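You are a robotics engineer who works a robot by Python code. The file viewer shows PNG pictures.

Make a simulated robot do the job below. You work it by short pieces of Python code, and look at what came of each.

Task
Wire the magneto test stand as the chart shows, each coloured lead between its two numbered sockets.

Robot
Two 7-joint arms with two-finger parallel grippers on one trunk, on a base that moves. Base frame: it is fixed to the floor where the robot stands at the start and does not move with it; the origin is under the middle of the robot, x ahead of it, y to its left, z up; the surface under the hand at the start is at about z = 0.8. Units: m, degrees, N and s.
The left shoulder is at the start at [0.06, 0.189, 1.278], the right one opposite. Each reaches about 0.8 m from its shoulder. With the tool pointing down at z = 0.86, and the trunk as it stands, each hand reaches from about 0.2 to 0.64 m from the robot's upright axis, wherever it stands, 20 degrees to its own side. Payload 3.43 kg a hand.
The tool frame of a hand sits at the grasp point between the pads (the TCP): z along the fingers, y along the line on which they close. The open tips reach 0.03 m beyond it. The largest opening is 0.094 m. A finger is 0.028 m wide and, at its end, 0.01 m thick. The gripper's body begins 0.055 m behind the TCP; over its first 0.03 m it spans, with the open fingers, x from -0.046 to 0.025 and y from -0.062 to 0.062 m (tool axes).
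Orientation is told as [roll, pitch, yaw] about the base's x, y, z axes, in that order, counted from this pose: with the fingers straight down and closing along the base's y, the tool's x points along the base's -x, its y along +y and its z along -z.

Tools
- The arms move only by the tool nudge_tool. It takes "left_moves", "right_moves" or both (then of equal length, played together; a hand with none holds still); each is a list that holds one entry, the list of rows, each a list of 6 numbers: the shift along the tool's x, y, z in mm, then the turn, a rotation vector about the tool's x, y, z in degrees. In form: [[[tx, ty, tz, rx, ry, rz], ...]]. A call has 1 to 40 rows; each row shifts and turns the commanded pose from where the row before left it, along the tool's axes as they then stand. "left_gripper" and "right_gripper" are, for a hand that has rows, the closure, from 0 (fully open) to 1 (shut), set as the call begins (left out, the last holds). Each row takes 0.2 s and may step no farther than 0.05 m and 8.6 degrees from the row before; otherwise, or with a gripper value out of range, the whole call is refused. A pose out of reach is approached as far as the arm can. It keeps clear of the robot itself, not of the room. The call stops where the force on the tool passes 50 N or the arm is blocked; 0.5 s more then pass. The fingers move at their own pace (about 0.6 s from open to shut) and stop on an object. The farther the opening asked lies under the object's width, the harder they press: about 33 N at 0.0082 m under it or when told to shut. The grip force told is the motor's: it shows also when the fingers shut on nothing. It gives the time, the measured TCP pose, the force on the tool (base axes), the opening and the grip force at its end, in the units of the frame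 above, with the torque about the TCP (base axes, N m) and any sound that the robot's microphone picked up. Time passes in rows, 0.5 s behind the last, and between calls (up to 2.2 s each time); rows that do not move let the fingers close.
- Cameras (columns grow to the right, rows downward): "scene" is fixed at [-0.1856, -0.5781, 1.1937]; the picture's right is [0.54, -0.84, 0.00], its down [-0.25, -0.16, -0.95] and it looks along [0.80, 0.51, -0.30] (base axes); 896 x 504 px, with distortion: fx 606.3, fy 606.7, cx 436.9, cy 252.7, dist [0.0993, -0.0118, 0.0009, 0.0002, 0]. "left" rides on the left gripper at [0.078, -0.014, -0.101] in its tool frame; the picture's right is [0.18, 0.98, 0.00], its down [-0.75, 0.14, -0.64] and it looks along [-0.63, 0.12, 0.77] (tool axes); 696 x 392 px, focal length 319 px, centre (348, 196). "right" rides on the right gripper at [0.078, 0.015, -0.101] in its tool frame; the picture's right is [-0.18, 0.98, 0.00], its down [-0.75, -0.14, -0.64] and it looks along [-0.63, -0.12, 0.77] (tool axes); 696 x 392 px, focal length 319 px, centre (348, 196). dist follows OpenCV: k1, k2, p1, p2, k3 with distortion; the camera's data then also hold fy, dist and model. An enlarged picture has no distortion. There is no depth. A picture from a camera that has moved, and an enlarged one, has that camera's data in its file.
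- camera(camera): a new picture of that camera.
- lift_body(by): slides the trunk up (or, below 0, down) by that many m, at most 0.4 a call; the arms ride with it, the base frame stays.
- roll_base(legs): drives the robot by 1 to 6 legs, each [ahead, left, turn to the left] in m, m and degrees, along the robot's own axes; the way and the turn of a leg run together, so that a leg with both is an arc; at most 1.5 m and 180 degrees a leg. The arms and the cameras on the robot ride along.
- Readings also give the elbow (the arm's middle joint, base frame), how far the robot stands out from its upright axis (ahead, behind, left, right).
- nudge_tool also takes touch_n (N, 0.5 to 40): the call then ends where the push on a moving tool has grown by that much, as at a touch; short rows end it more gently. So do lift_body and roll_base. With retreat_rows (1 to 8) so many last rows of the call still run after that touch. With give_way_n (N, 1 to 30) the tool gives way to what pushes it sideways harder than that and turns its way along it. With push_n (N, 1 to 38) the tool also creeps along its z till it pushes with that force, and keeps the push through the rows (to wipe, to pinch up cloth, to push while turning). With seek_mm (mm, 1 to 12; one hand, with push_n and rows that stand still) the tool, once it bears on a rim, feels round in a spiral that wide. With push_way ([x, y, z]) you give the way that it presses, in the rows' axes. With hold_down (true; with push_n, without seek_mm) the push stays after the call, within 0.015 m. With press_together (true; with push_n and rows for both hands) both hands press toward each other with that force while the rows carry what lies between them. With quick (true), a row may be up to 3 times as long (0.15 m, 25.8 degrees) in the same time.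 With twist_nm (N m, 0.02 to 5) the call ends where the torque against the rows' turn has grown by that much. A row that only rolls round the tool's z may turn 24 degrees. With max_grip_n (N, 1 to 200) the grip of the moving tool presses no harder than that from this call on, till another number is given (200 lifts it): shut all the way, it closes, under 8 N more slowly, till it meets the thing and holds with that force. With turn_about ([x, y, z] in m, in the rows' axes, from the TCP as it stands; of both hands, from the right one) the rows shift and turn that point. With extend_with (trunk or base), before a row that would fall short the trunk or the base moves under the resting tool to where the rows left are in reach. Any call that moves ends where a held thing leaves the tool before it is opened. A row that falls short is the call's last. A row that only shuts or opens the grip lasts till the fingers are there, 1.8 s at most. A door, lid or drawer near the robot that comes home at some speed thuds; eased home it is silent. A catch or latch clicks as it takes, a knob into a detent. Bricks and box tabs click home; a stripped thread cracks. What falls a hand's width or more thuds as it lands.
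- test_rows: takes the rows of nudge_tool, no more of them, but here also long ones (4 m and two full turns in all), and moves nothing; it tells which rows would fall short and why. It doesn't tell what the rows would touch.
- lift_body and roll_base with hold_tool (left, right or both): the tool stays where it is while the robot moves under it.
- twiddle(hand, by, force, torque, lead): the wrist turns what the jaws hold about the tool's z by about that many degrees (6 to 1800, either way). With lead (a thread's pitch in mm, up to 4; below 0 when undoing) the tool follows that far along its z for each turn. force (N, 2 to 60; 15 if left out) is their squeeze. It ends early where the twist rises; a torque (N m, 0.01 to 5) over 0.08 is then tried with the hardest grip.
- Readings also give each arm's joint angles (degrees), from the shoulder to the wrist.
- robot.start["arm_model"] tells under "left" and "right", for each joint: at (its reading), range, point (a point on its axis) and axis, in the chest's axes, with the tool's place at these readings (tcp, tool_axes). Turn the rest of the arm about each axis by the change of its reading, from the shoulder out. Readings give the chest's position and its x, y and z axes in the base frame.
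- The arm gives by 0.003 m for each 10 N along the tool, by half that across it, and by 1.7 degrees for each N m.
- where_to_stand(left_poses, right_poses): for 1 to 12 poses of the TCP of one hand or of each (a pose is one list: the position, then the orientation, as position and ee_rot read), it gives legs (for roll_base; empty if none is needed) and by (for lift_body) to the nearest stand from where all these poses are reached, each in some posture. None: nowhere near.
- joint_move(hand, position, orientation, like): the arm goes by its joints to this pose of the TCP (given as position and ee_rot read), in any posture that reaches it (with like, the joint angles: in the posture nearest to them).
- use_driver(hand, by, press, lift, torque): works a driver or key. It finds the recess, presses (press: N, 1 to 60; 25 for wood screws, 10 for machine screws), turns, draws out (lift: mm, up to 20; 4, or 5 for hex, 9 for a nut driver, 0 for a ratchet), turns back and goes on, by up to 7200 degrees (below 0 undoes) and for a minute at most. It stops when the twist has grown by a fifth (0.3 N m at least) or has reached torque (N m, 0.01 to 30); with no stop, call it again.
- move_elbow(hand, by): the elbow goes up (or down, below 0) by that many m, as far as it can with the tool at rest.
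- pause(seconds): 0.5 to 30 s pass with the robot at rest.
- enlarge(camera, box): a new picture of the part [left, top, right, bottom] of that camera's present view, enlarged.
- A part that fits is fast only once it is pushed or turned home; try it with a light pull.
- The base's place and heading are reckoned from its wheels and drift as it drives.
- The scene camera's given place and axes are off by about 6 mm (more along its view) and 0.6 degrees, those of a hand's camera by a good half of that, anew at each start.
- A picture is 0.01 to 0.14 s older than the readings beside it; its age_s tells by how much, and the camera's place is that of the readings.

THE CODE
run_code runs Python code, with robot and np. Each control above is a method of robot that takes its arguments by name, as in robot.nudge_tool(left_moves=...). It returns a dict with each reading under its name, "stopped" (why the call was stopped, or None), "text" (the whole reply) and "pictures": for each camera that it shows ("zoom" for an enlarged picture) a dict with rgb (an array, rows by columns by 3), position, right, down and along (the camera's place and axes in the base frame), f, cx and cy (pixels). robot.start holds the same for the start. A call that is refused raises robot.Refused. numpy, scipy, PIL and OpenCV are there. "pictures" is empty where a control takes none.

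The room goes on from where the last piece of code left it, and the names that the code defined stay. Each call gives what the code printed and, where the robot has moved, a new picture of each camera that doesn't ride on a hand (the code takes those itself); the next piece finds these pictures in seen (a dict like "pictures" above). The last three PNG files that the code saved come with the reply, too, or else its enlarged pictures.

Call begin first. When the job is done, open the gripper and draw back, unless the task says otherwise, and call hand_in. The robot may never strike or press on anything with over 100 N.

Request:
begin()

```text
The code runs in /workdir/runs/start0.
time_s: 0.0
left_position: [0.378, 0.1667, 1.0874]
left_ee_rot: [0.0, 0.1, 0.0]
left_ft_force: [-0.1, -0.3, -0.2]
left_ft_torque: [0.0, -0.02, -0.01]
left_width: 0.094
left_gripper_force: 0.0
left_joint angles: [-4.1, 18.1, 22.5, 115.9, 0.0, 23.5, 4.1]
left_elbow: [0.2372, 0.1769, 1.5248]
right_position: [0.3342, -0.103, 1.1247]
right_ee_rot: [0.0, 0.1, 0.0]
right_ft_force: [-0.1, -0.5, 0.2]
right_ft_torque: [0.0, -0.01, 0.02]
right_width: 0.0937
right_gripper_force: 0.0
right_joint angles: [-17.3, 9.6, 19.3, 124.4, 0.0, 26.6, 17.3]
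right_elbow: [0.1878, -0.1499, 1.5574]
trunk travel left (down, up): [-0.85, 0.14]
robot x, y, heading: [-0.0002, -0.001, 0.1]
stands out: [0.425, 0.23, 0.259, 0.271]
chest position: [0.0022, 0.0008, 1.2782]
chest axes: [[1.0, 0.0, -0.0012], [0.0, 1.0, -0.0002], [0.0012, 0.0002, 1.0]]
at 0 s; pictures: scene
```

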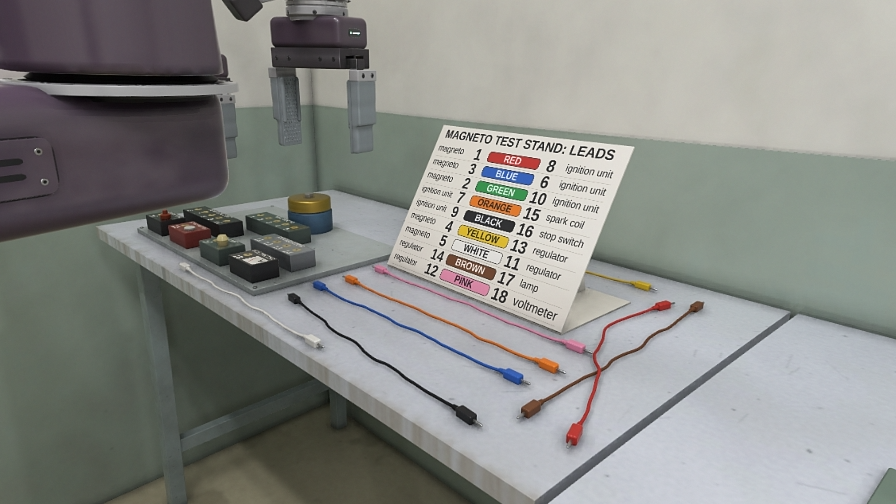

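```python
from PIL import Image
import json
def save(p,name):
    Image.fromarray(p['rgb']).save(name)
print({k:v for k,v in robot.start.items() if k not in('pictures','text')})
r=robot.enlarge(camera='scene',box=[380,110,660,340]); save(r['pictures']['zoom'],'a.png')
r=robot.camera(camera='left'); save(r['pictures']['left'],'b.png'); print({k:v for k,v in r['pictures']['left'].items() if k!='rgb'})
r=robot.camera(camera='right'); save(r['pictures']['right'],'c.png')
print(r['text'])
```

```text
{'stopped': None, 'time_s': 0.0, 'left_position': [0.378, 0.1667, 1.0874], 'left_ee_rot': [0.0, 0.1, 0.0], 'left_ft_force': [-0.1, -0.3, -0.2], 'left_ft_torque': [0.0, -0.02, -0.01], 'left_width': 0.094, 'left_gripper_force': 0.0, 'left_joint angles': [-4.1, 18.1, 22.5, 115.9, 0.0, 23.5, 4.1], 'left_elbow': [0.2372, 0.1769, 1.5248], 'right_position': [0.3342, -0.103, 1.1247], 'right_ee_rot': [0.0, 0.1, 0.0], 'right_ft_force': [-0.1, -0.5, 0.2], 'right_ft_torque': [0.0, -0.01, 0.02], 'right_width': 0.0937, 'right_gripper_force': 0.0, 'right_joint angles': [-17.3, 9.6, 19.3, 124.4, 0.0, 26.6, 17.3], 'right_elbow': [0.1878, -0.1499, 1.5574], 'trunk travel left (down, up)': [-0.85, 0.14], 'robot x, y, heading': [-0.0002, -0.001, 0.1], 'stands out': [0.425, 0.23, 0.259, 0.271], 'chest position': [0.0022, 0.0008, 1.2782], 'chest axes': [[1.0, 0.0, -0.0012], [0.0, 1.0, -0.0002], [0.0012, 0.0002, 1.0]], 'arm_model': {'left': {'at': [-4.11, 18.1, 22.46, 115.94, -0.01, 23.47, 4.11], 'range': [[-129.0, 129.0], [-18.0, 155.0], [-26.0, 95.0], [2.0, 147.0], [-164.0, 164.0], [-115.0, 55.0], [-172.0, 172.0]], 'point': [[0.0585, 0.1886, -0.0995], [0.0584, 0.1886, 0.0005], [0.1074, 0.1851, 0.1515], [0.2366, 0.1758, 0.2497], [0.3028, 0.171, 0.1842], [0.3761, 0.1658, 0.0156], [0.3762, 0.1658, -0.0544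]], 'axis': [[-0.0012, -0.0002, 1.0], [0.0716, 0.9974, 0.0003], [0.0716, 0.9974, 0.0003], [0.0716, 0.9974, 0.0003], [-0.3988, 0.0284, 0.9166], [0.0717, 0.9974, 0.0003], [-0.0016, -0.0002, 1.0]], 'slides': [False, False, False, False, False, False, False], 'tcp': [0.3764, 0.1659, -0.1894], 'tool_axes': [[-1.0, 0.0, -0.0016], [0.0, 1.0, 0.0002], [0.0016, 0.0002, -1.0]]}, 'right': {'at': [-17.29, 9.62, 19.34, 124.43, -0.01, 26.6, 17.29], 'range': [[-129.0, 129.0], [-18.0, 155.0], [-26.0, 95.0], [2.0, 147.0], [-164.0, 164.0], [-115.0, 55.0], [-172.0, 172.0]], 'point': [[0.0585, -0.189, -0.0996], [0.0584, -0.189, 0.0004], [0.0835, -0.1812, 0.157], [0.1858, -0.1493, 0.2793], [0.2525, -0.1286, 0.2175], [0.3314, -0.1041, 0.0532], [0.3315, -0.1041, -0.0168]], 'axis': [[0.0012, 0.0002, -1.0], [-0.2972, 0.9548, -0.0002], [-0.2972, 0.9548, -0.0002], [-0.2972, 0.9548, -0.0002], [0.4289, 0.1333, -0.8935], [-0.2974, 0.9548, -0.0003], [0.0016, 0.0002, -1.0]], 'slides': [False, False, False, False, False, False, False], 'tcp': [0.3317, -0.104, -0.1518], 'tool_axes': [[-1.0, -0.0001, -0.0016], [-0.0001, 1.0, 0.0002], [0.0016, 0.0002, -1.0]]}}}
{'position': array([0.3012, 0.1508, 1.1867]), 'right': array([-1.853e-01,  9.827e-01, -5.000e-04]), 'down': array([0.755 , 0.1426, 0.6401]), 'along': array([ 0.629 ,  0.1182, -0.7683]), 'f': 318.9, 'cx': 348.0, 'cy': 196.0, 'age_s': 0.036}
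taken
at 0 s; pictures: a.png, b.png, c.png
```

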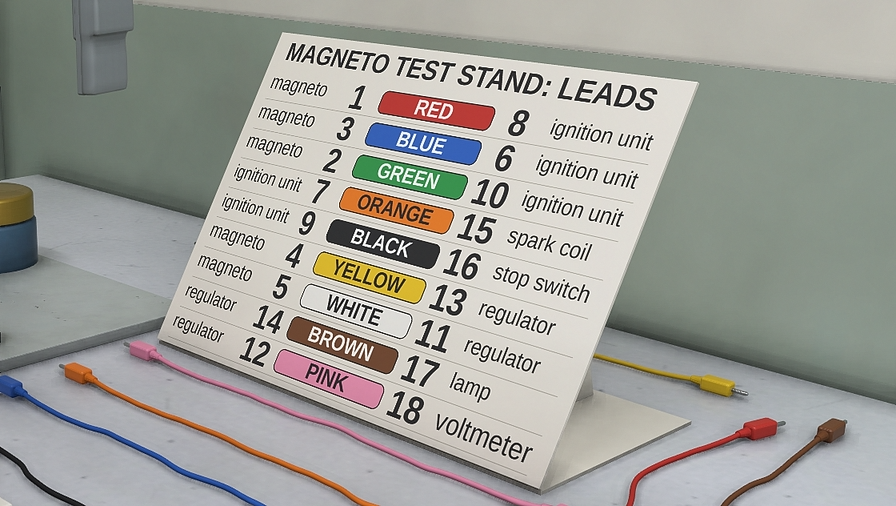

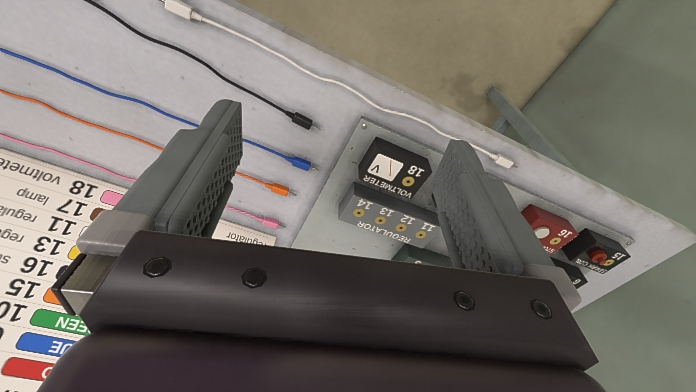

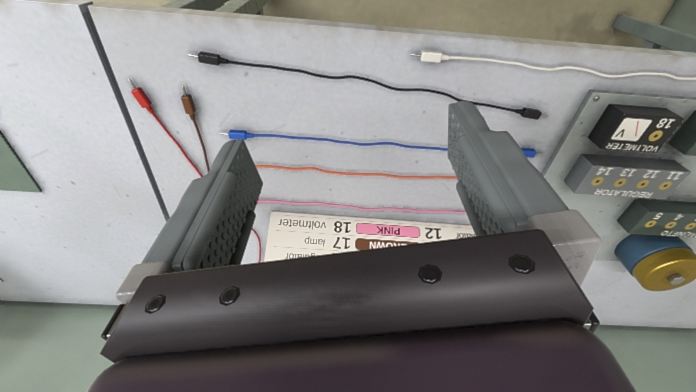

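```python
import time, cv2
from scipy.spatial.transform import Rotation as Rot
np.set_printoptions(precision=4,suppress=True)
S={}
def upd(r):
    for k,v in r.items():
        if k not in('pictures','text'): S[k]=v
    return r
upd(robot.start)
R0=np.diag([-1.,1,-1])
def rpy2R(e): return Rot.from_euler('xyz',e,degrees=True).as_matrix()@R0
def R2rpy(R): return Rot.from_matrix(R@R0.T).as_euler('xyz',degrees=True)
def pose(h): return np.array(S[h+'_position'],float), rpy2R(S[h+'_ee_rot'])
r=robot.enlarge(camera='scene',box=[130,180,350,304]); save(r['pictures']['zoom'],'a.png')
print({k:v for k,v in r['pictures']['zoom'].items() if k!='rgb'})
print({k:v for k,v in robot.start['pictures']['scene'].items() if k!='rgb'})
r=robot.enlarge(camera='scene',box=[420,250,740,460]); save(r['pictures']['zoom'],'b.png')
r=robot.enlarge(camera='right',box=[396,0,696,300]); save(r['pictures']['zoom'],'c.png')
print(r.keys())
```

```text
{'position': array([-0.1856, -0.5781,  1.1937]), 'right': array([ 0.5384, -0.8427,  0.    ]), 'down': array([-0.2535, -0.162 , -0.9537]), 'along': array([ 0.8036,  0.5135, -0.3009]), 'f': 2481.8, 'cx': 1239.1, 'cy': 296.4, 'age_s': 0.049}
{'position': array([-0.1856, -0.5781,  1.1937]), 'right': array([ 0.5384, -0.8427,  0.    ]), 'down': array([-0.2535, -0.162 , -0.9537]), 'along': array([ 0.8036,  0.5135, -0.3009]), 'f': 606.3, 'cx': 436.9, 'cy': 252.7, 'fy': 606.7, 'dist': array([ 0.0993, -0.0118,  0.0009,  0.0002,  0.    ]), 'model': 'radial', 'age_s': 0.049}
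dict_keys(['stopped', 'text', '1.31 times; it has an f, cx and cy of its own', 'pictures'])
at 0 s; pictures: a.png, b.png, c.png
```

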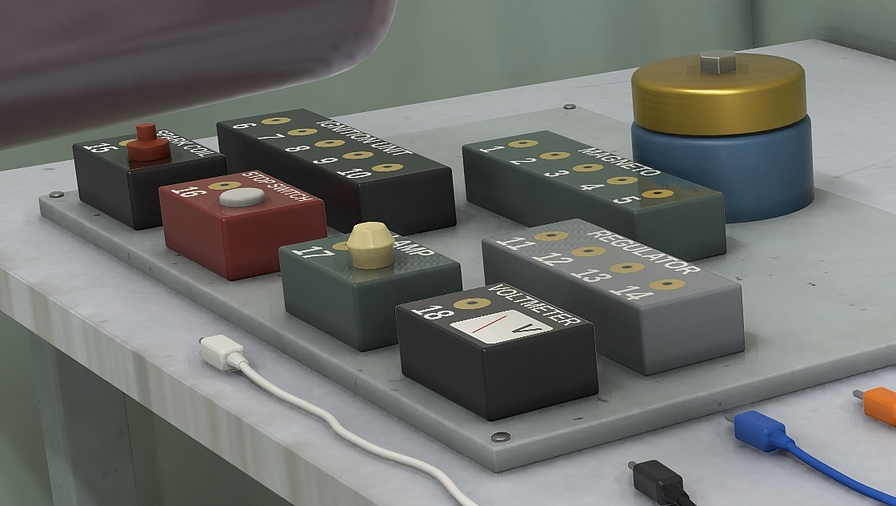

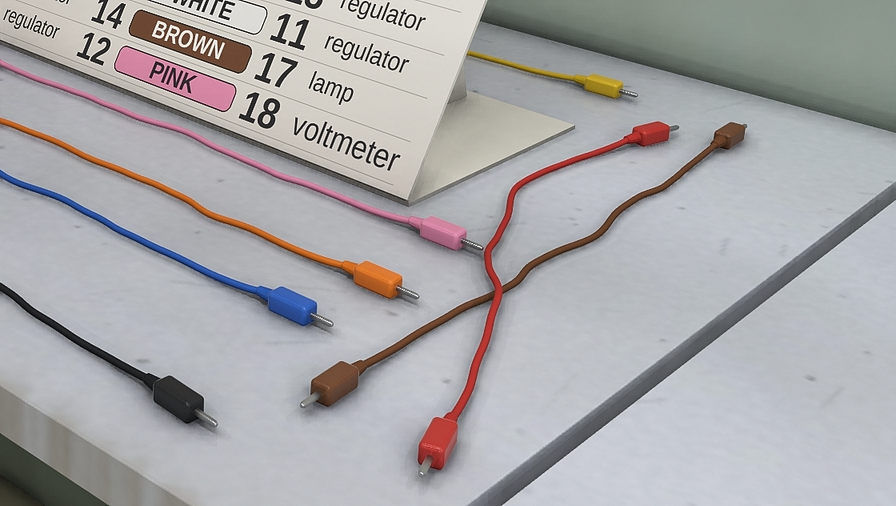

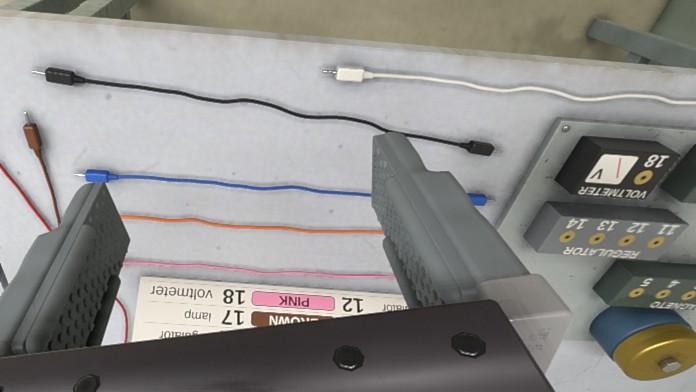

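```python
def ray(p,u,v):
    if 'dist' in p and p.get('dist') is not None:
        K=np.array([[p['f'],0,p['cx']],[0,p['fy'],p['cy']],[0,0,1]])
        x,y=cv2.undistortPoints(np.array([[[u,v]]],float),K,np.array(p['dist']))[0,0]
    else: x,y=(u-p['cx'])/p['f'],(v-p['cy'])/p['f']
    d=x*np.array(p['right'])+y*np.array(p['down'])+np.array(p['along'])
    return np.array(p['position']),d/np.linalg.norm(d)
def onz(p,u,v,z):
    o,d=ray(p,u,v); return o+d*(z-o[2])/d[2]
def proj(p,X):
    d=np.atleast_2d(X)-p['position']
    x=d@p['right']/(d@p['along']); y=d@p['down']/(d@p['along'])
    if p.get('dist') is not None:
        k1,k2,p1,p2,k3=p['dist']; r2=x*x+y*y; f=1+k1*r2+k2*r2*r2
        x,y=x*f+2*p1*x*y+p2*(r2+2*x*x), y*f+p1*(r2+2*y*y)+2*p2*x*y
    return np.squeeze(np.c_[p['cx']+p['f']*x,p['cy']+p.get('fy',p['f'])*y])
def tri(obs):
    A=np.zeros((3,3));b=np.zeros(3)
    for p,u,v in obs:
        o,d=ray(p,u,v);M=np.eye(3)-np.outer(d,d);A+=M;b+=M@o
    return np.linalg.solve(A,b)
def rows_to(p0,Ra,p1,Rb,step=0.03,ang=6.0,n=None):
    p1=np.array(p1,float)
    rv=Rot.from_matrix(Ra.T@Rb).as_rotvec()
    if n is None: n=max(1,int(np.ceil(np.linalg.norm(p1-p0)/step)),int(np.ceil(np.degrees(np.linalg.norm(rv))/ang)))
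    rows=[];R=Ra.copy()
    for i in range(n):
        t=R.T@(p1-p0)/n*1000
        rows.append([float(x) for x in list(t)+list(np.degrees(rv/n))])
        R=R@Rot.from_rotvec(rv/n).as_matrix()
    return rows
def brief(r,h):
    return f"{h} p={r[h+'_position']} e={r[h+'_ee_rot']} F={r[h+'_ft_force']} w={r[h+'_width']} g={r[h+'_gripper_force']} stop={r['stopped']}"
def nudge(h,rows,grip=None,**kw):
    a={h+'_moves':[rows]}
    if grip is not None: a[h+'_gripper']=float(grip)
    return upd(robot.nudge_tool(**a,**kw))
def move(h,p=None,R=None,step=0.03,ang=6.0,grip=None,verbose=True,**kw):
    p0,Ra=pose(h)
    if p is None:p=p0
    if R is None:R=Ra
    R=np.array(R,float)
    if R.shape==(3,):R=rpy2R(R)
    rows=rows_to(p0,Ra,p,R,step,ang)
    for i in range(0,len(rows),40):
        r=nudge(h,rows[i:i+40],grip,**kw)
        if r['stopped']:break
    if verbose or r['stopped']: print(brief(r,h))
    return r
def test(h,wps):
    p0,Ra=pose(h);rows=[]
    for p,R in wps:
        R=np.array(R,float)
        if R.shape==(3,):R=rpy2R(R)
        rows+=rows_to(p0,Ra,p,R,n=1);p0,Ra=np.array(p,float),R
    return robot.test_rows(**{h+'_moves':[rows]})['text']
PICS=[]
def cam(h,name=None,box=None):
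    r=robot.camera(camera=h) if box is None else robot.enlarge(camera=h,box=[int(b) for b in box])
    p=r['pictures'][h if box is None else 'zoom']; p['hand']=h
    if h!='scene': p['pose']=pose(h)
    PICS.append(p); p['id']=len(PICS)-1
    if name: save(p,name)
    return p
sc=robot.start['pictures']['scene']
for n,(u,v) in dict(chartFL=(387,266),chartFR=(562,332),chartBR=(633,300),tableFL=(97,226),tableBL=(330,190),tableFR=(535,502),tableBR=(792,313),plateFR=(252,296),plateFL=(139,233),yellow=(644,285),red1=(663,305),red2=(574,433),brown1=(697,306),brown2=(531,409),black1=(466,414),black2=(294,298),white1=(313,341),white2=(185,267)).items():
    print(n,onz(sc,u,v,0.8))
```

```text
chartFL [0.7366 0.1306 0.8   ]
chartFR [ 0.6311 -0.2818  0.8   ]
chartBR [ 0.8201 -0.3347  0.8   ]
tableFL [0.6038 0.9067 0.8   ]
tableBL [1.2424 0.7393 0.8   ]
tableFR [ 0.2664 -0.3975  0.8   ]
tableBR [ 0.9026 -0.5583  0.8   ]
plateFR [0.4805 0.2309 0.8   ]
plateFL [0.6194 0.7669 0.8   ]
yellow [ 0.9047 -0.3308  0.8   ]
red1 [ 0.8249 -0.3823  0.8   ]
red2 [ 0.3906 -0.3894  0.8   ]
brown1 [ 0.8511 -0.4295  0.8   ]
brown2 [ 0.4088 -0.3303  0.8   ]
black1 [ 0.3577 -0.2712  0.8   ]
black2 [0.5122 0.1623 0.8   ]
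white1 [0.4044 0.0152 0.8   ]
white2 [0.5187 0.4636 0.8   ]
at 0 s; pictures: none, as the robot has not moved
```

```python
pr=cam('right'); pl=cam('left')
print(tri([(sc,466,414),(pr,210,59)]),tri([(sc,294,298),(pr,531,113),(pl,302,121)]),tri([(sc,313,341),(pr,431,57),(pl,178,9)]),tri([(sc,574,433),(pr,141,98)]), tri([(sc,185,267),(pl,505,161)]))
print(tri([(pr,531,113),(pl,302,121)]),tri([(pr,431,57),(pl,178,9)]))
print(tri([(pr,656,136),(pl,408,181)]))
```

```text
[ 0.346  -0.2792  0.8098] [0.4904 0.1279 0.8161] [ 0.3914 -0.0074  0.8135] [ 0.3766 -0.3943  0.8099] [0.4937 0.4122 0.8184]
[0.4987 0.1272 0.8064] [ 0.3949 -0.01    0.811 ]
[0.5413 0.278  0.8443]
at 0 s; pictures: none, as the robot has not moved
```

```python
o,d=ray(sc,634,146); print([o+d*t for t in (0.9,0.95,1.0,1.05)])
print(test('right',[([0.45,-0.2,1.25],[0,0,-15]),([0.66,-0.25,1.25],[0,0,-15])]))
move('right',[0.45,-0.2,1.25],[0,0,-15])
cam('right','a.png')
```

```text
[array([ 0.6772, -0.3488,  1.0794]), array([ 0.7251, -0.3361,  1.0731]), array([ 0.773 , -0.3233,  1.0667]), array([ 0.821 , -0.3106,  1.0604])]
right hand would fall short: row 1, 2 (row 1: joint 6 at its end (1 is at the shoulder); short by 0.02 m and 2.0 degrees; no clear posture reaches the last pose from here; it does with the base 0.3 m ahead and 0.0 to the left; it does with the tool turned by [15.0, -26.0, 0.0] degrees about the base axes; with extend_with the robot looks for a place from which the rows are in reach)
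right p=[0.4381, -0.1913, 1.2383] e=[0.1, -0.3, -13.4] F=[0.2, 0.0, 0.4] w=0.0937 g=0.0 stop=None
at 3 s; pictures: scene, a.png
```

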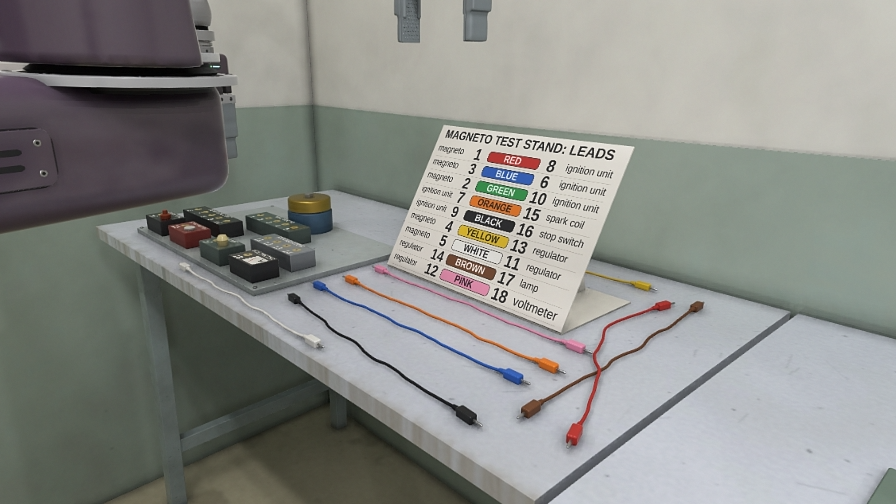

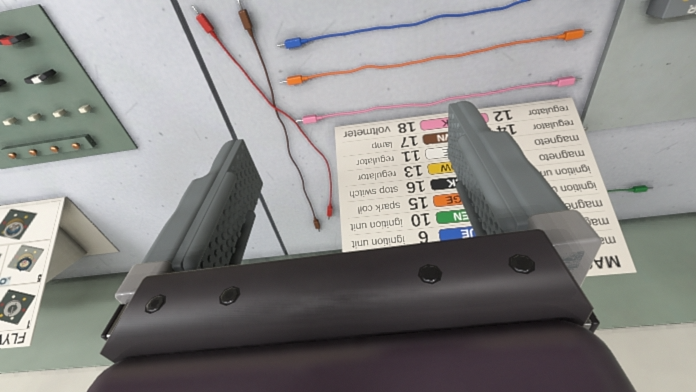

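```python
AM=robot.start['arm_model']
def fk_chest(h,q):
    m=AM[h];T=np.eye(4);pts=[];axs=[]
    for i in range(7):
        a=np.array(m['axis'][i]);a=a/np.linalg.norm(a);c=np.array(m['point'][i])
        pts.append(T[:3,:3]@c+T[:3,3]);axs.append(T[:3,:3]@a)
        R=Rot.from_rotvec(a*np.radians(q[i]-m['at'][i])).as_matrix()
        Ti=np.eye(4);Ti[:3,:3]=R;Ti[:3,3]=c-R@c;T=T@Ti
    return T[:3,:3]@np.array(m['tcp'])+T[:3,3],T[:3,:3]@np.array(m['tool_axes']).T,np.array(pts),np.array(axs)
def chest(): return np.array(S['chest position']),np.array(S['chest axes']).T
def fk(h,q,ch=None):
    c,C=ch or chest();p,R,pts,axs=fk_chest(h,q)
    return c+C@p,C@R,pts@C.T+c,axs@C.T
p,R,pts,axs=fk('right',S['right_joint angles']);print(p,R2rpy(R),pose('right')[0],S['right_joint angles'],S['chest position'],S['right_elbow']);print(pts)
p=PICS[-1];print(onz(p,640,189,0.81),onz(p,330,211,.81),onz(p,317,223,.81))
print(test('left',[([0.50,0.36,1.02],[0,0,-15])]))
move('left',[0.50,0.36,1.04],[0,0,-15])
cam('left','a.png')
r=robot.enlarge(camera='scene',box=[130,60,400,300]); save(r['pictures']['zoom'],'b.png')
```

```text
[ 0.4359 -0.1911  1.2383] [ -0.0032  -0.3092 -13.4466] [ 0.4381 -0.1913  1.2383] [0.3, 15.3, 6.4, 103.2, -0.1, 54.8, 13.2] [0.0019, 0.0002, 1.2814] [0.1946, -0.1889, 1.5685]
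[[ 0.0603 -0.1888  1.1817]
 [ 0.0603 -0.1888  1.2817]
 [ 0.1022 -0.1891  1.4349]
 [ 0.1932 -0.1896  1.5696]
 [ 0.284  -0.1901  1.5485]
 [ 0.4349 -0.1909  1.4433]
 [ 0.4352 -0.191   1.3733]]
[1.0083 0.236  0.81  ] [ 0.7961 -0.3945  0.81  ] [ 0.818  -0.4389  0.81  ]
every row is in reach
left p=[0.5005, 0.3587, 1.0403] e=[0.0, -0.3, -14.8] F=[-0.2, -0.4, 0.0] w=0.094 g=0.0 stop=None
at 5 s; pictures: scene, a.png, b.png
```

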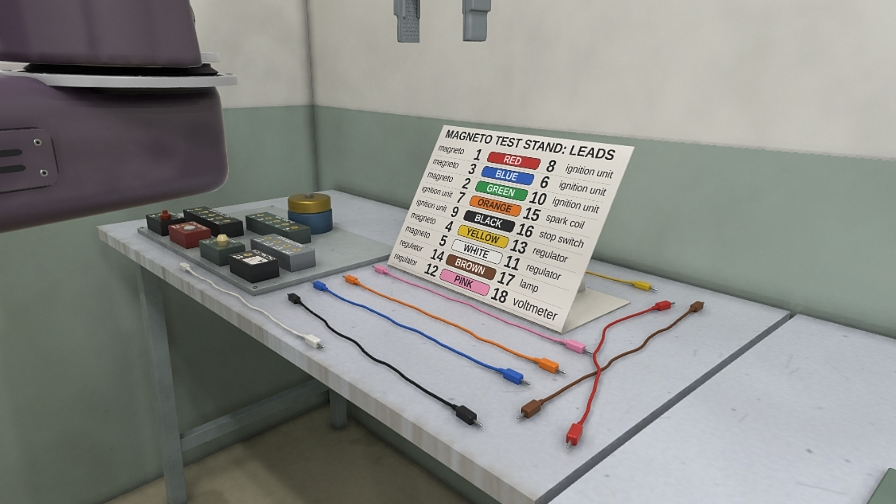

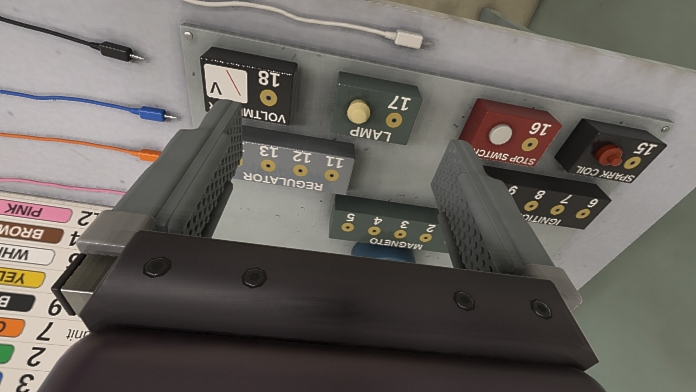

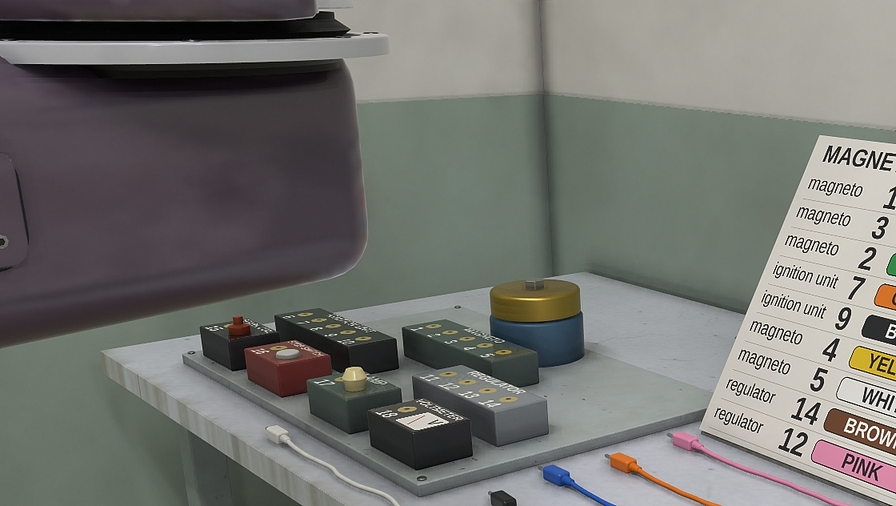

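```python
move('left',[0.55,0.36,0.98],[0,10,-15])
cam('left','a.png')
cam('left','b.png',box=[200,80,400,193])
cam('left','c.png',box=[0,0,200,113])
```

```text
left p=[0.5432, 0.3612, 0.9887] e=[-0.2, 8.4, -15.3] F=[0.2, 0.2, -0.1] w=0.094 g=0.0 stop=None
at 6 s; pictures: scene, a.png, b.png, c.png
```

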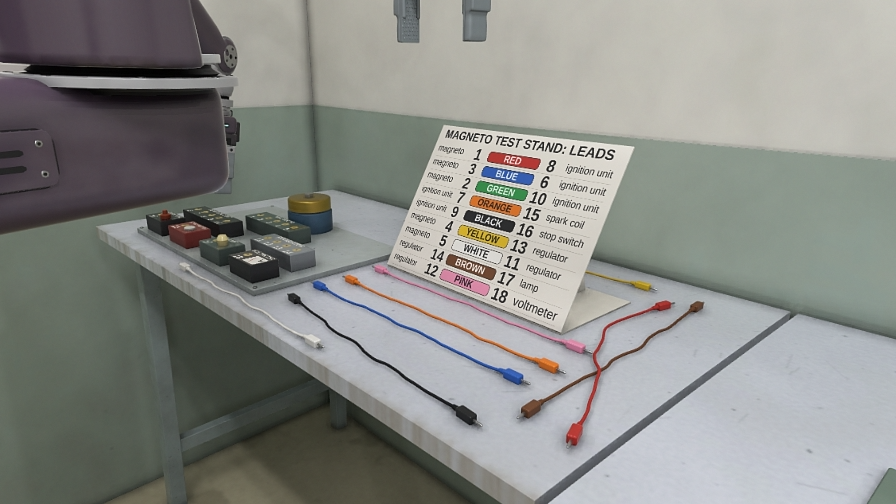

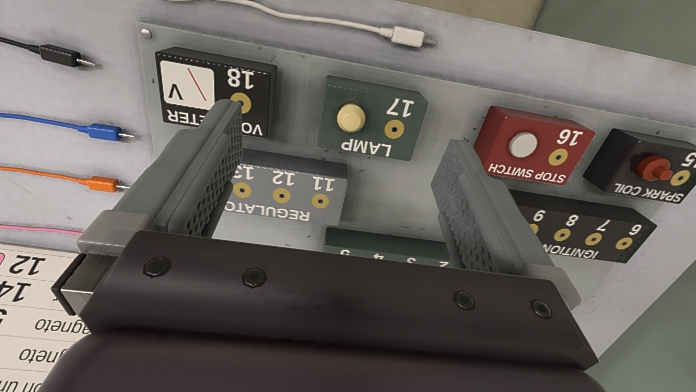

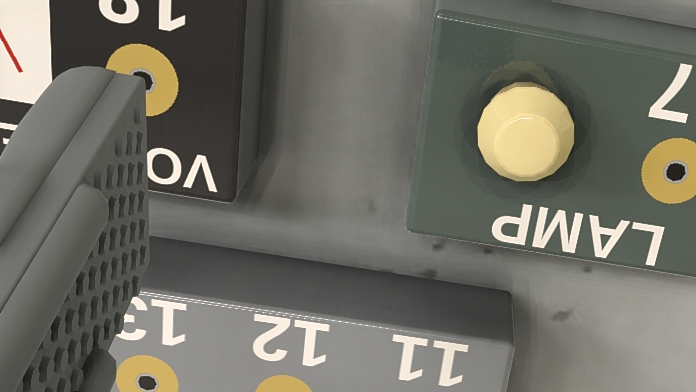

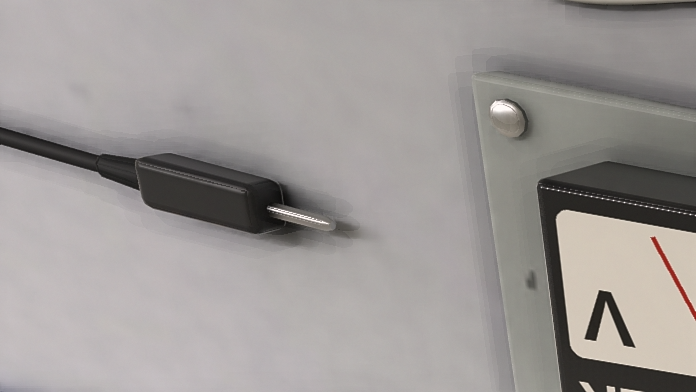

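```python
pA=PICS[-4]
init={18:(268,98),17:(394,120),16:(530,145),15:(632,162),13:(268,165),12:(301,170),11:(332,175),5:(348,227),4:(375,231),3:(401,234),2:(427,238),9:(508,203),8:(533,205),7:(557,209),6:(583,213)}
SK={k:onz(pA,u,v,0.845) for k,(u,v) in init.items()}
SK[14]=2*SK[13]-SK[12];SK[1]=2*SK[2]-SK[3];SK[9]=2*SK[8]-SK[7];SK[10]=2*SK[9]-SK[8]
for k in sorted(SK):print(k,SK[k])
def ringfit(p,X,rad=0.0075,dbg=False):
    im=p['rgb'];hsv=cv2.cvtColor(cv2.GaussianBlur(im,(3,3),0),cv2.COLOR_RGB2HSV)
    m=((hsv[...,0]>14)&(hsv[...,0]<32)&(hsv[...,1]>85)&(hsv[...,2]>80)).astype(np.uint8)
    c=proj(p,X);rp=p['f']*rad/np.dot(X-p['position'],p['along'])
    cs,hi=cv2.findContours(m,cv2.RETR_CCOMP,cv2.CHAIN_APPROX_NONE);best=None
    for i,k in enumerate(cs):
        if len(k)<30 or hi[0][i][3]>=0 or hi[0][i][2]<0:continue
        (x,y),(a,b),an=cv2.fitEllipse(k)
        if not(0.7*rp<max(a,b)/2<1.45*rp):continue
        d=np.hypot(x-c[0],y-c[1])
        P=k[:,0,:].astype(float)-[x,y];t=np.radians(an);Q=P@np.array([[np.cos(t),-np.sin(t)],[np.sin(t),np.cos(t)]])
        res=np.sqrt((Q[:,0]/(a/2))**2+(Q[:,1]/(b/2))**2)-1
        if np.abs(res).max()*min(a,b)/2>2.0:continue
        if d<1.6*rp and (best is None or d<best[0]):best=(d,x,y,a,b)
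    return best
OBS=[]
def zoomat(h,X,zf=4,name=None):
    p0=camnom(h);c=proj(p0,X);w,hh=696/zf/2,392/zf/2
    cx=np.clip(c[0],w,696-w);cy=np.clip(c[1],hh,392-hh)
    return cam(h,name,box=[round(cx-w),round(cy-hh),round(cx+w),round(cy+hh)])
MOUNT={}
for h,p in (('left',PICS[-3]),('right',PICS[2])):
    t,R=p['pose'];MOUNT[h]=(R.T@(p['position']-t),R.T@np.c_[p['right'],p['down'],p['along']])
print(MOUNT)
def camnom(h):
    t,R=pose(h);o,M=MOUNT[h];C=R@M
    return dict(position=t+R@o,right=C[:,0],down=C[:,1],along=C[:,2],f=318.9,cx=348.,cy=196.)
def survey(h,keys=None,zf=4):
    done=set();p0=camnom(h);n=0
    for k in keys or sorted(SK):
        if k in done:continue
        c=proj(p0,SK[k])
        if not(8<c[0]<688 and 8<c[1]<265):continue
        p=zoomat(h,SK[k],zf);n+=1
        for j in SK:
            if j in done:continue
            b=ringfit(p,SK[j])
            if b: OBS.append((p['id'],j,b[1],b[2],max(b[3],b[4])));done.add(j)
    print(n,sorted(done))
t0=time.time();survey('left');print(time.time()-t0)
```

```text
1 [0.7626 0.4838 0.845 ]
2 [0.7522 0.4481 0.845 ]
3 [0.7418 0.4125 0.845 ]
4 [0.7336 0.3777 0.845 ]
5 [0.7235 0.3422 0.845 ]
6 [0.7189 0.6411 0.845 ]
7 [0.7096 0.6059 0.845 ]
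8 [0.7006 0.5739 0.845 ]
9 [0.6916 0.5419 0.845 ]
10 [0.6827 0.5099 0.845 ]
11 [0.6373 0.33   0.845 ]
12 [0.6278 0.2956 0.845 ]
13 [0.6184 0.2598 0.845 ]
14 [0.6091 0.224  0.845 ]
15 [0.6428 0.6641 0.845 ]
16 [0.6126 0.5449 0.845 ]
17 [0.5732 0.3996 0.845 ]
18 [0.5415 0.278  0.845 ]
{'left': (array([ 0.077 , -0.015 , -0.0997]), array([[ 0.1858, -0.7549, -0.6291],
       [ 0.9826,  0.1424,  0.1193],
       [-0.0006, -0.6402,  0.7681]])), 'right': (array([ 0.0783,  0.015 , -0.0994]), array([[-0.1846, -0.7538, -0.6306],
       [ 0.9828, -0.1406, -0.1194],
       [ 0.0013, -0.6418,  0.7669]]))}
8 [6, 7, 8, 11, 12, 13, 15, 16, 17]
4.930809736251831
at 6 s; pictures: 029_zoom.png, 030_zoom.png, 031_zoom.png
```

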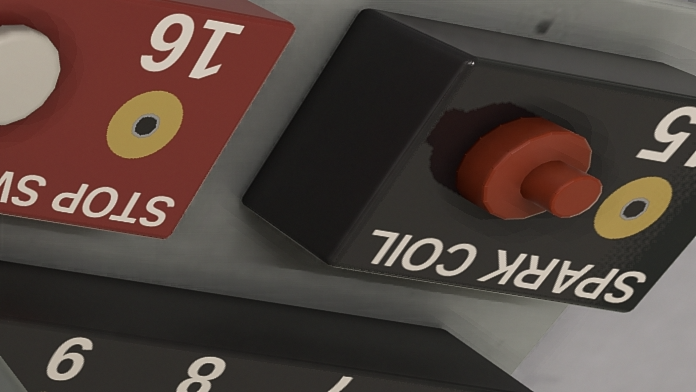

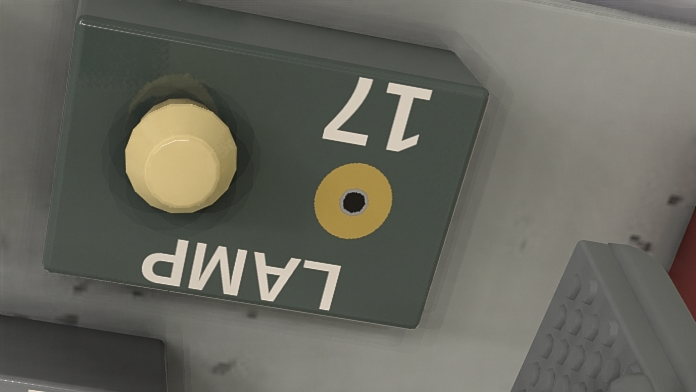

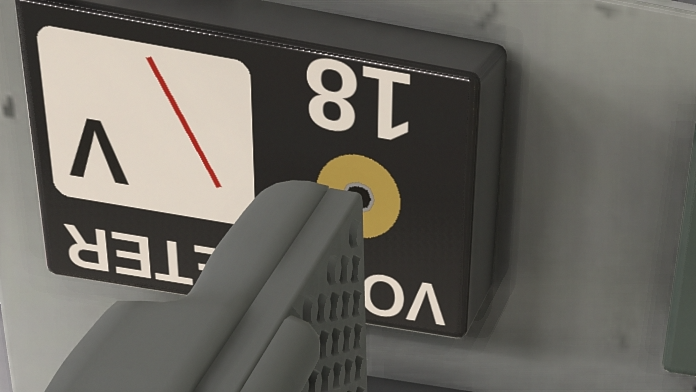

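```python
def tiny(): Image.new('RGB',(8,8)).save('t.png')
for p_,e_ in [([0.62,0.43,1.00],[0,0,-15]),([0.62,0.55,0.98],[0,-10,-15]),([0.62,0.50,0.98],[-15,-10,30]),([0.62,0.40,0.98],[-15,0,60])]:
    print(test('left',[(p_,e_)])[:150])
    move('left',p_,e_); upd(robot.pause(seconds=0.6)); print(S['left_joint angles'])
    survey('left')
    p=PICS[-1];t,R=p['pose'];print(R.T@(p['position']-t), R.T@p['along'])
cam('left','a.png')
```

```text
left hand would fall short: row 1 (row 1: joint 6 at its end (1 is at the shoulder); short by 0.1 m and 8.0 degrees; no clear posture reaches the last
left p=[0.5469, 0.3667, 0.9874] e=[-0.2, 8.0, -15.2] F=[-0.4, -0.6, -0.4] w=0.094 g=0.0 stop=None
[18.4, 71.6, 1.9, 57.5, -5.0, 55.7, -30.5]
10 [6, 7, 8, 11, 12, 15, 16, 17]
[ 0.078  -0.0152 -0.1006] [-0.634   0.1187  0.7642]
left hand would fall short: row 1 (row 1: joint 6 at its end (1 is at the shoulder); short by 0.174 m and 16.0 degrees; no clear posture reaches the l
left p=[0.5548, 0.385, 0.9885] e=[-0.1, 5.7, -15.1] F=[-0.3, 0.2, 0.4] w=0.094 g=0.1 stop=None
[20.5, 73.1, 1.2, 55.2, -3.9, 55.3, -33.2]
13 [6, 7, 8, 11, 12, 15, 16, 17, 18]
[ 0.0792 -0.0152 -0.1011] [-0.63    0.1159  0.7678]
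left hand would fall short: row 1 (row 1: joint 6 at its end (1 is at the shoulder); short by 0.119 m and 44.0 degrees; no clear posture reaches the l
left p=[0.559, 0.3962, 0.9867] e=[-1.0, 3.5, -10.2] F=[0.3, 0.5, -0.3] w=0.094 g=0.1 stop=None
[22.2, 74.7, 0.5, 52.8, -1.4, 55.4, -31.7]
13 [3, 4, 5, 6, 7, 11, 14, 15, 16, 17, 18]
[ 0.0778 -0.015  -0.0998] [-0.6319  0.1188  0.766 ]
left hand would fall short: row 1 (row 1: joint 6 at its end (1 is at the shoulder); short by 0.059 m and 68.0 degrees; another posture of the arm rea
left p=[0.5595, 0.3965, 0.9865] e=[-1.3, 2.9, -7.0] F=[-0.9, -0.3, -0.2] w=0.094 g=0.0 stop=None
[22.4, 74.9, 0.2, 52.8, -0.3, 55.1, -29.2]
14 [3, 4, 5, 6, 11, 14, 15, 16, 17, 18]
[ 0.0772 -0.015  -0.1001] [-0.6313  0.1179  0.7665]
at 12 s; pictures: scene, a.png
```

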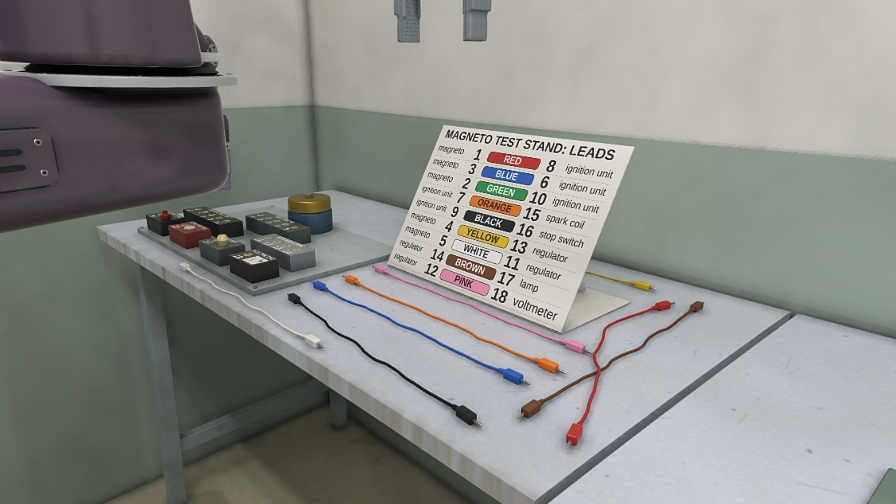

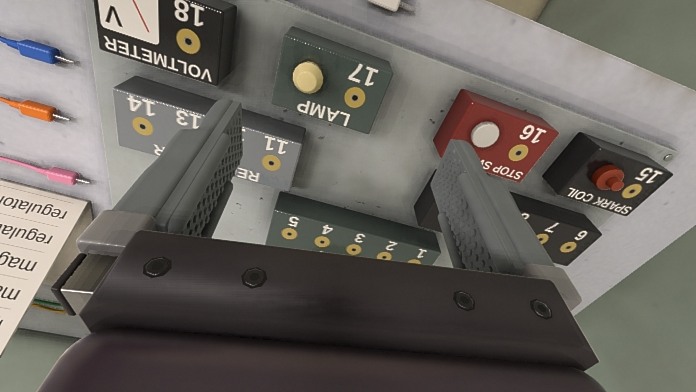

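```python
from scipy.optimize import least_squares
LO=np.array([r[0] for r in AM['left']['range']]);HI=np.array([r[1] for r in AM['left']['range']])
def ik(h,p,R,q0=None,ch=None,marg=3,it=60):
    R=np.array(R,float)
    if R.shape==(3,):R=rpy2R(R)
    q=np.array(S[h+'_joint angles'] if q0 is None else q0,float);lo,hi=LO+marg,HI-marg;q=np.clip(q,lo,hi)
    for k in range(it):
        t,Rc,pts,axs=fk(h,q,ch)
        e=np.r_[np.array(p)-t,0.3*Rot.from_matrix(R@Rc.T).as_rotvec()]
        if np.linalg.norm(e)<2e-4:break
        J=np.r_[np.cross(axs,t-pts).T,0.3*axs.T];free=np.ones(7,bool)
        for _ in range(4):
            Jf=J*free;dq=np.degrees(Jf.T@np.linalg.solve(Jf@Jf.T+1e-4*np.eye(6),e))
            bad=((q<=lo+1e-6)&(dq<0))|((q>=hi-1e-6)&(dq>0))
            if not (bad&free).any():break
            free&=~bad
        dq*=min(1,25/max(1e-9,np.abs(dq).max()));q=np.clip(q+dq,lo,hi)
    return q,np.linalg.norm(e)
def pathok(h,wps,q0=None,start=None,ch=None,verbose=False):
    p0,Ra=start or pose(h);q=np.array(S[h+'_joint angles'] if q0 is None else q0,float);worst=0
    for p,R in wps:
        p=np.array(p,float);R=np.array(R,float)
        if R.shape==(3,):R=rpy2R(R)
        rv=Rot.from_matrix(Ra.T@R).as_rotvec();n=max(1,int(np.linalg.norm(p-p0)/0.04),int(np.degrees(np.linalg.norm(rv))/8))
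        for i in range(1,n+1):
            q,e=ik(h,p0+(p-p0)*i/n,Ra@Rot.from_rotvec(rv*i/n).as_matrix(),q,ch,it=25);worst=max(worst,e)
        if verbose:print(np.round(q),round(worst,4))
        p0,Ra=p,R
    return worst<0.002,q
move('right',[0.33,-0.25,1.08],[0,0,-57],grip=1.0)
nudge('right',[[0]*6]*3,grip=0.85)
p=cam('scene');c=proj(p,pose('right')[0]);print(c)
cam('scene','a.png',box=[c[0]-230,0,c[0]+230,c[1]+60])
cam('right','b.png')
```

```text
right p=[0.3301, -0.2518, 1.0813] e=[-0.1, 0.1, -57.4] F=[-0.2, -0.4, -0.2] w=0.0 g=22.8 stop=None
[437.9559 177.4273]
at 16 s; pictures: scene, a.png, b.png
```

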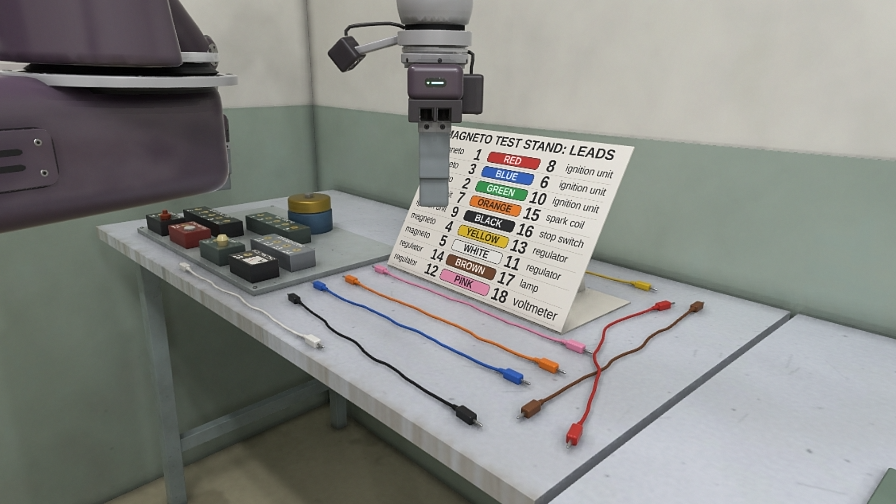

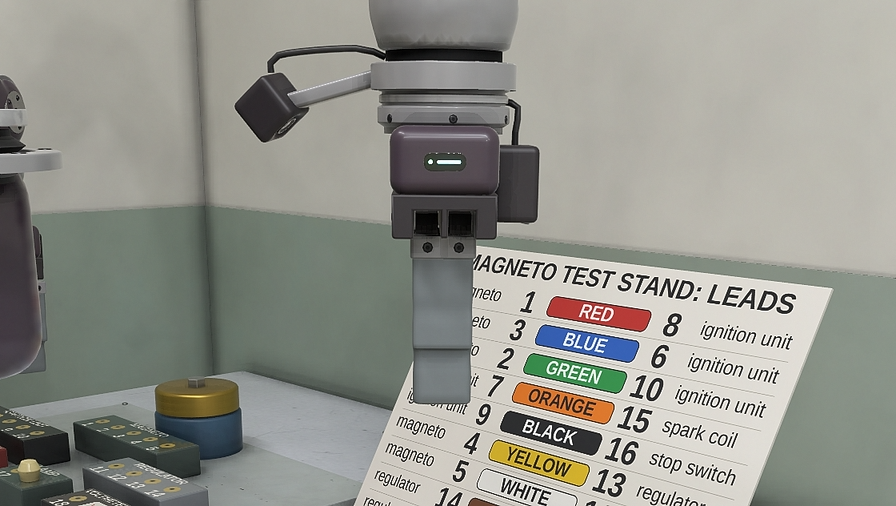

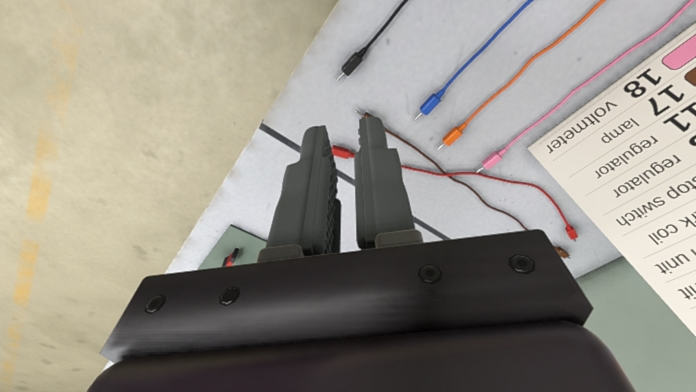

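```python
print(pathok('right',[([0.33,-0.2,1.10],[0,0,-100]),([0.35,-0.15,1.10],[0,0,-160])],verbose=True))
print(pathok('right',[([0.33,-0.2,1.10],[0,0,30]),([0.35,-0.2,1.10],[0,0,140])],verbose=True))
move('right',[0.33,-0.2,1.10],[0,0,30],grip=0)
move('right',[0.33,-0.25,1.10],[0,0,140])
cam('right','a.png')
```

```text
[  3.  10.  25. 126.   0.  19.  97.] 0.0
[ -7.  13.  24. 121.   0.  22. 167.] 0.0
(np.True_, array([ -7.4945,  13.3111,  23.5183, 121.4807,   0.0378,  21.654 ,
       167.4561]))
[  3.  10.  25. 126.  -0.  19. -32.] 0.0002
[   2.   13.   24.  122.   -0.   21. -142.] 0.0002
(np.True_, array([   2.331 ,   13.0653,   23.5553,  121.9583,   -0.0261,   21.3848,
       -142.3004]))
right p=[0.3297, -0.1997, 1.0996] e=[0.0, -0.2, 30.1] F=[-0.4, -0.4, -0.7] w=0.0937 g=0.1 stop=None
right p=[0.3306, -0.2513, 1.1004] e=[0.1, 0.3, 140.2] F=[0.4, 0.5, 0.0] w=0.0937 g=0.0 stop=None
at 24 s; pictures: scene, a.png
```

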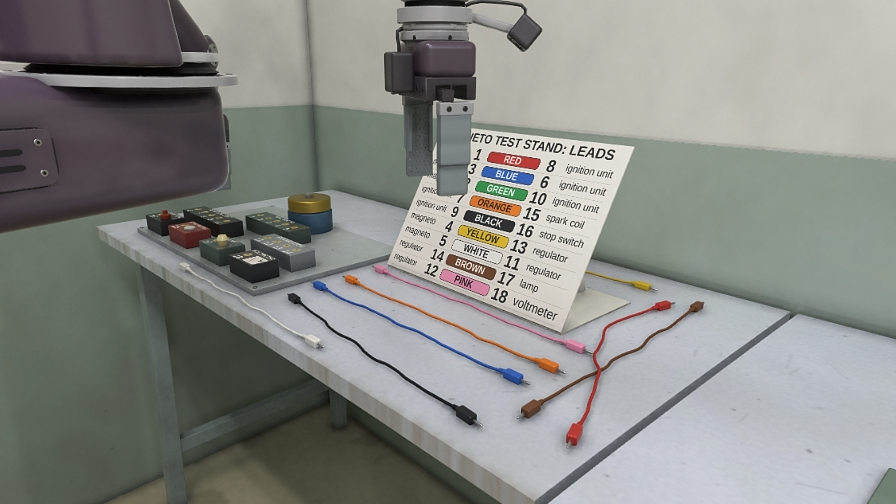

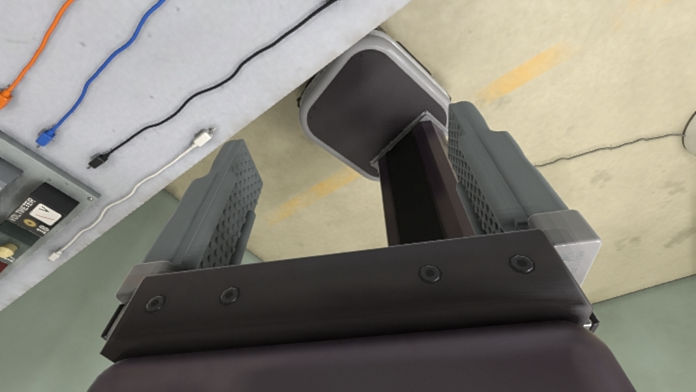

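```python
move('right',[0.33,-0.2,1.10],[0,0,30])
move('right',[0.33,-0.2,1.10],[0,0,0])
move('left',[0.45,0.3,1.08],[0,0,0]); move('left',[0.33,0.2,1.10],[0,0,0])
r=upd(robot.roll_base(legs=[[0,0,-14.7],[0.02,0.58,0]]));print(r['text'])
cam('left','a.png');cam('right','b.png')
```

```text
right p=[0.3305, -0.1998, 1.1013] e=[0.5, 0.1, 29.5] F=[-0.7, -0.2, -0.1] w=0.0937 g=0.0 stop=None
right p=[0.3305, -0.1989, 1.0988] e=[-0.1, 0.0, 0.3] F=[0.1, 0.5, -0.8] w=0.0937 g=0.0 stop=None
left p=[0.4512, 0.301, 1.0793] e=[0.2, 0.0, -0.1] F=[0.1, -0.9, 0.9] w=0.094 g=0.0 stop=None
left p=[0.3292, 0.1988, 1.0998] e=[-0.1, 0.1, -0.1] F=[-0.6, 0.0, 1.4] w=0.094 g=0.0 stop=None
time_s: 37.3
left_position: [0.5297, 0.6679, 1.0989]
left_ee_rot: [-0.2, 0.1, -14.7]
left_ft_force: [0.3, 0.1, -0.2]
left_ft_torque: [0.03, -0.01, 0.04]
left_width: 0.094
left_gripper_force: 0.1
left_joint angles: [2.1, 10.7, 22.5, 127.5, 0.6, 19.3, -2.8]
left_elbow: [0.4099, 0.6991, 1.5496]
right_position: [0.4317, 0.2824, 1.0986]
right_ee_rot: [-0.1, 0.0, -14.1]
right_ft_force: [0.4, 0.0, 0.4]
right_ft_torque: [0.04, 0.0, 0.0]
right_width: 0.0937
right_gripper_force: 0.1
right_joint angles: [2.2, 8.3, 26.8, 124.6, -0.1, 20.2, -2.7]
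right_elbow: [0.3104, 0.322, 1.5468]
trunk travel left (down, up): [-0.851, 0.139]
robot x, y, heading: [0.1634, 0.562, -14.4]
stands out: [0.376, 0.262, 0.263, 0.263]
chest position: [0.1638, 0.5591, 1.2789]
chest axes: [[0.9679, -0.2513, -0.0007], [0.2513, 0.9679, 0.0012], [0.0004, -0.0013, 1.0]]
at 37 s; pictures: scene, a.png, b.png
```

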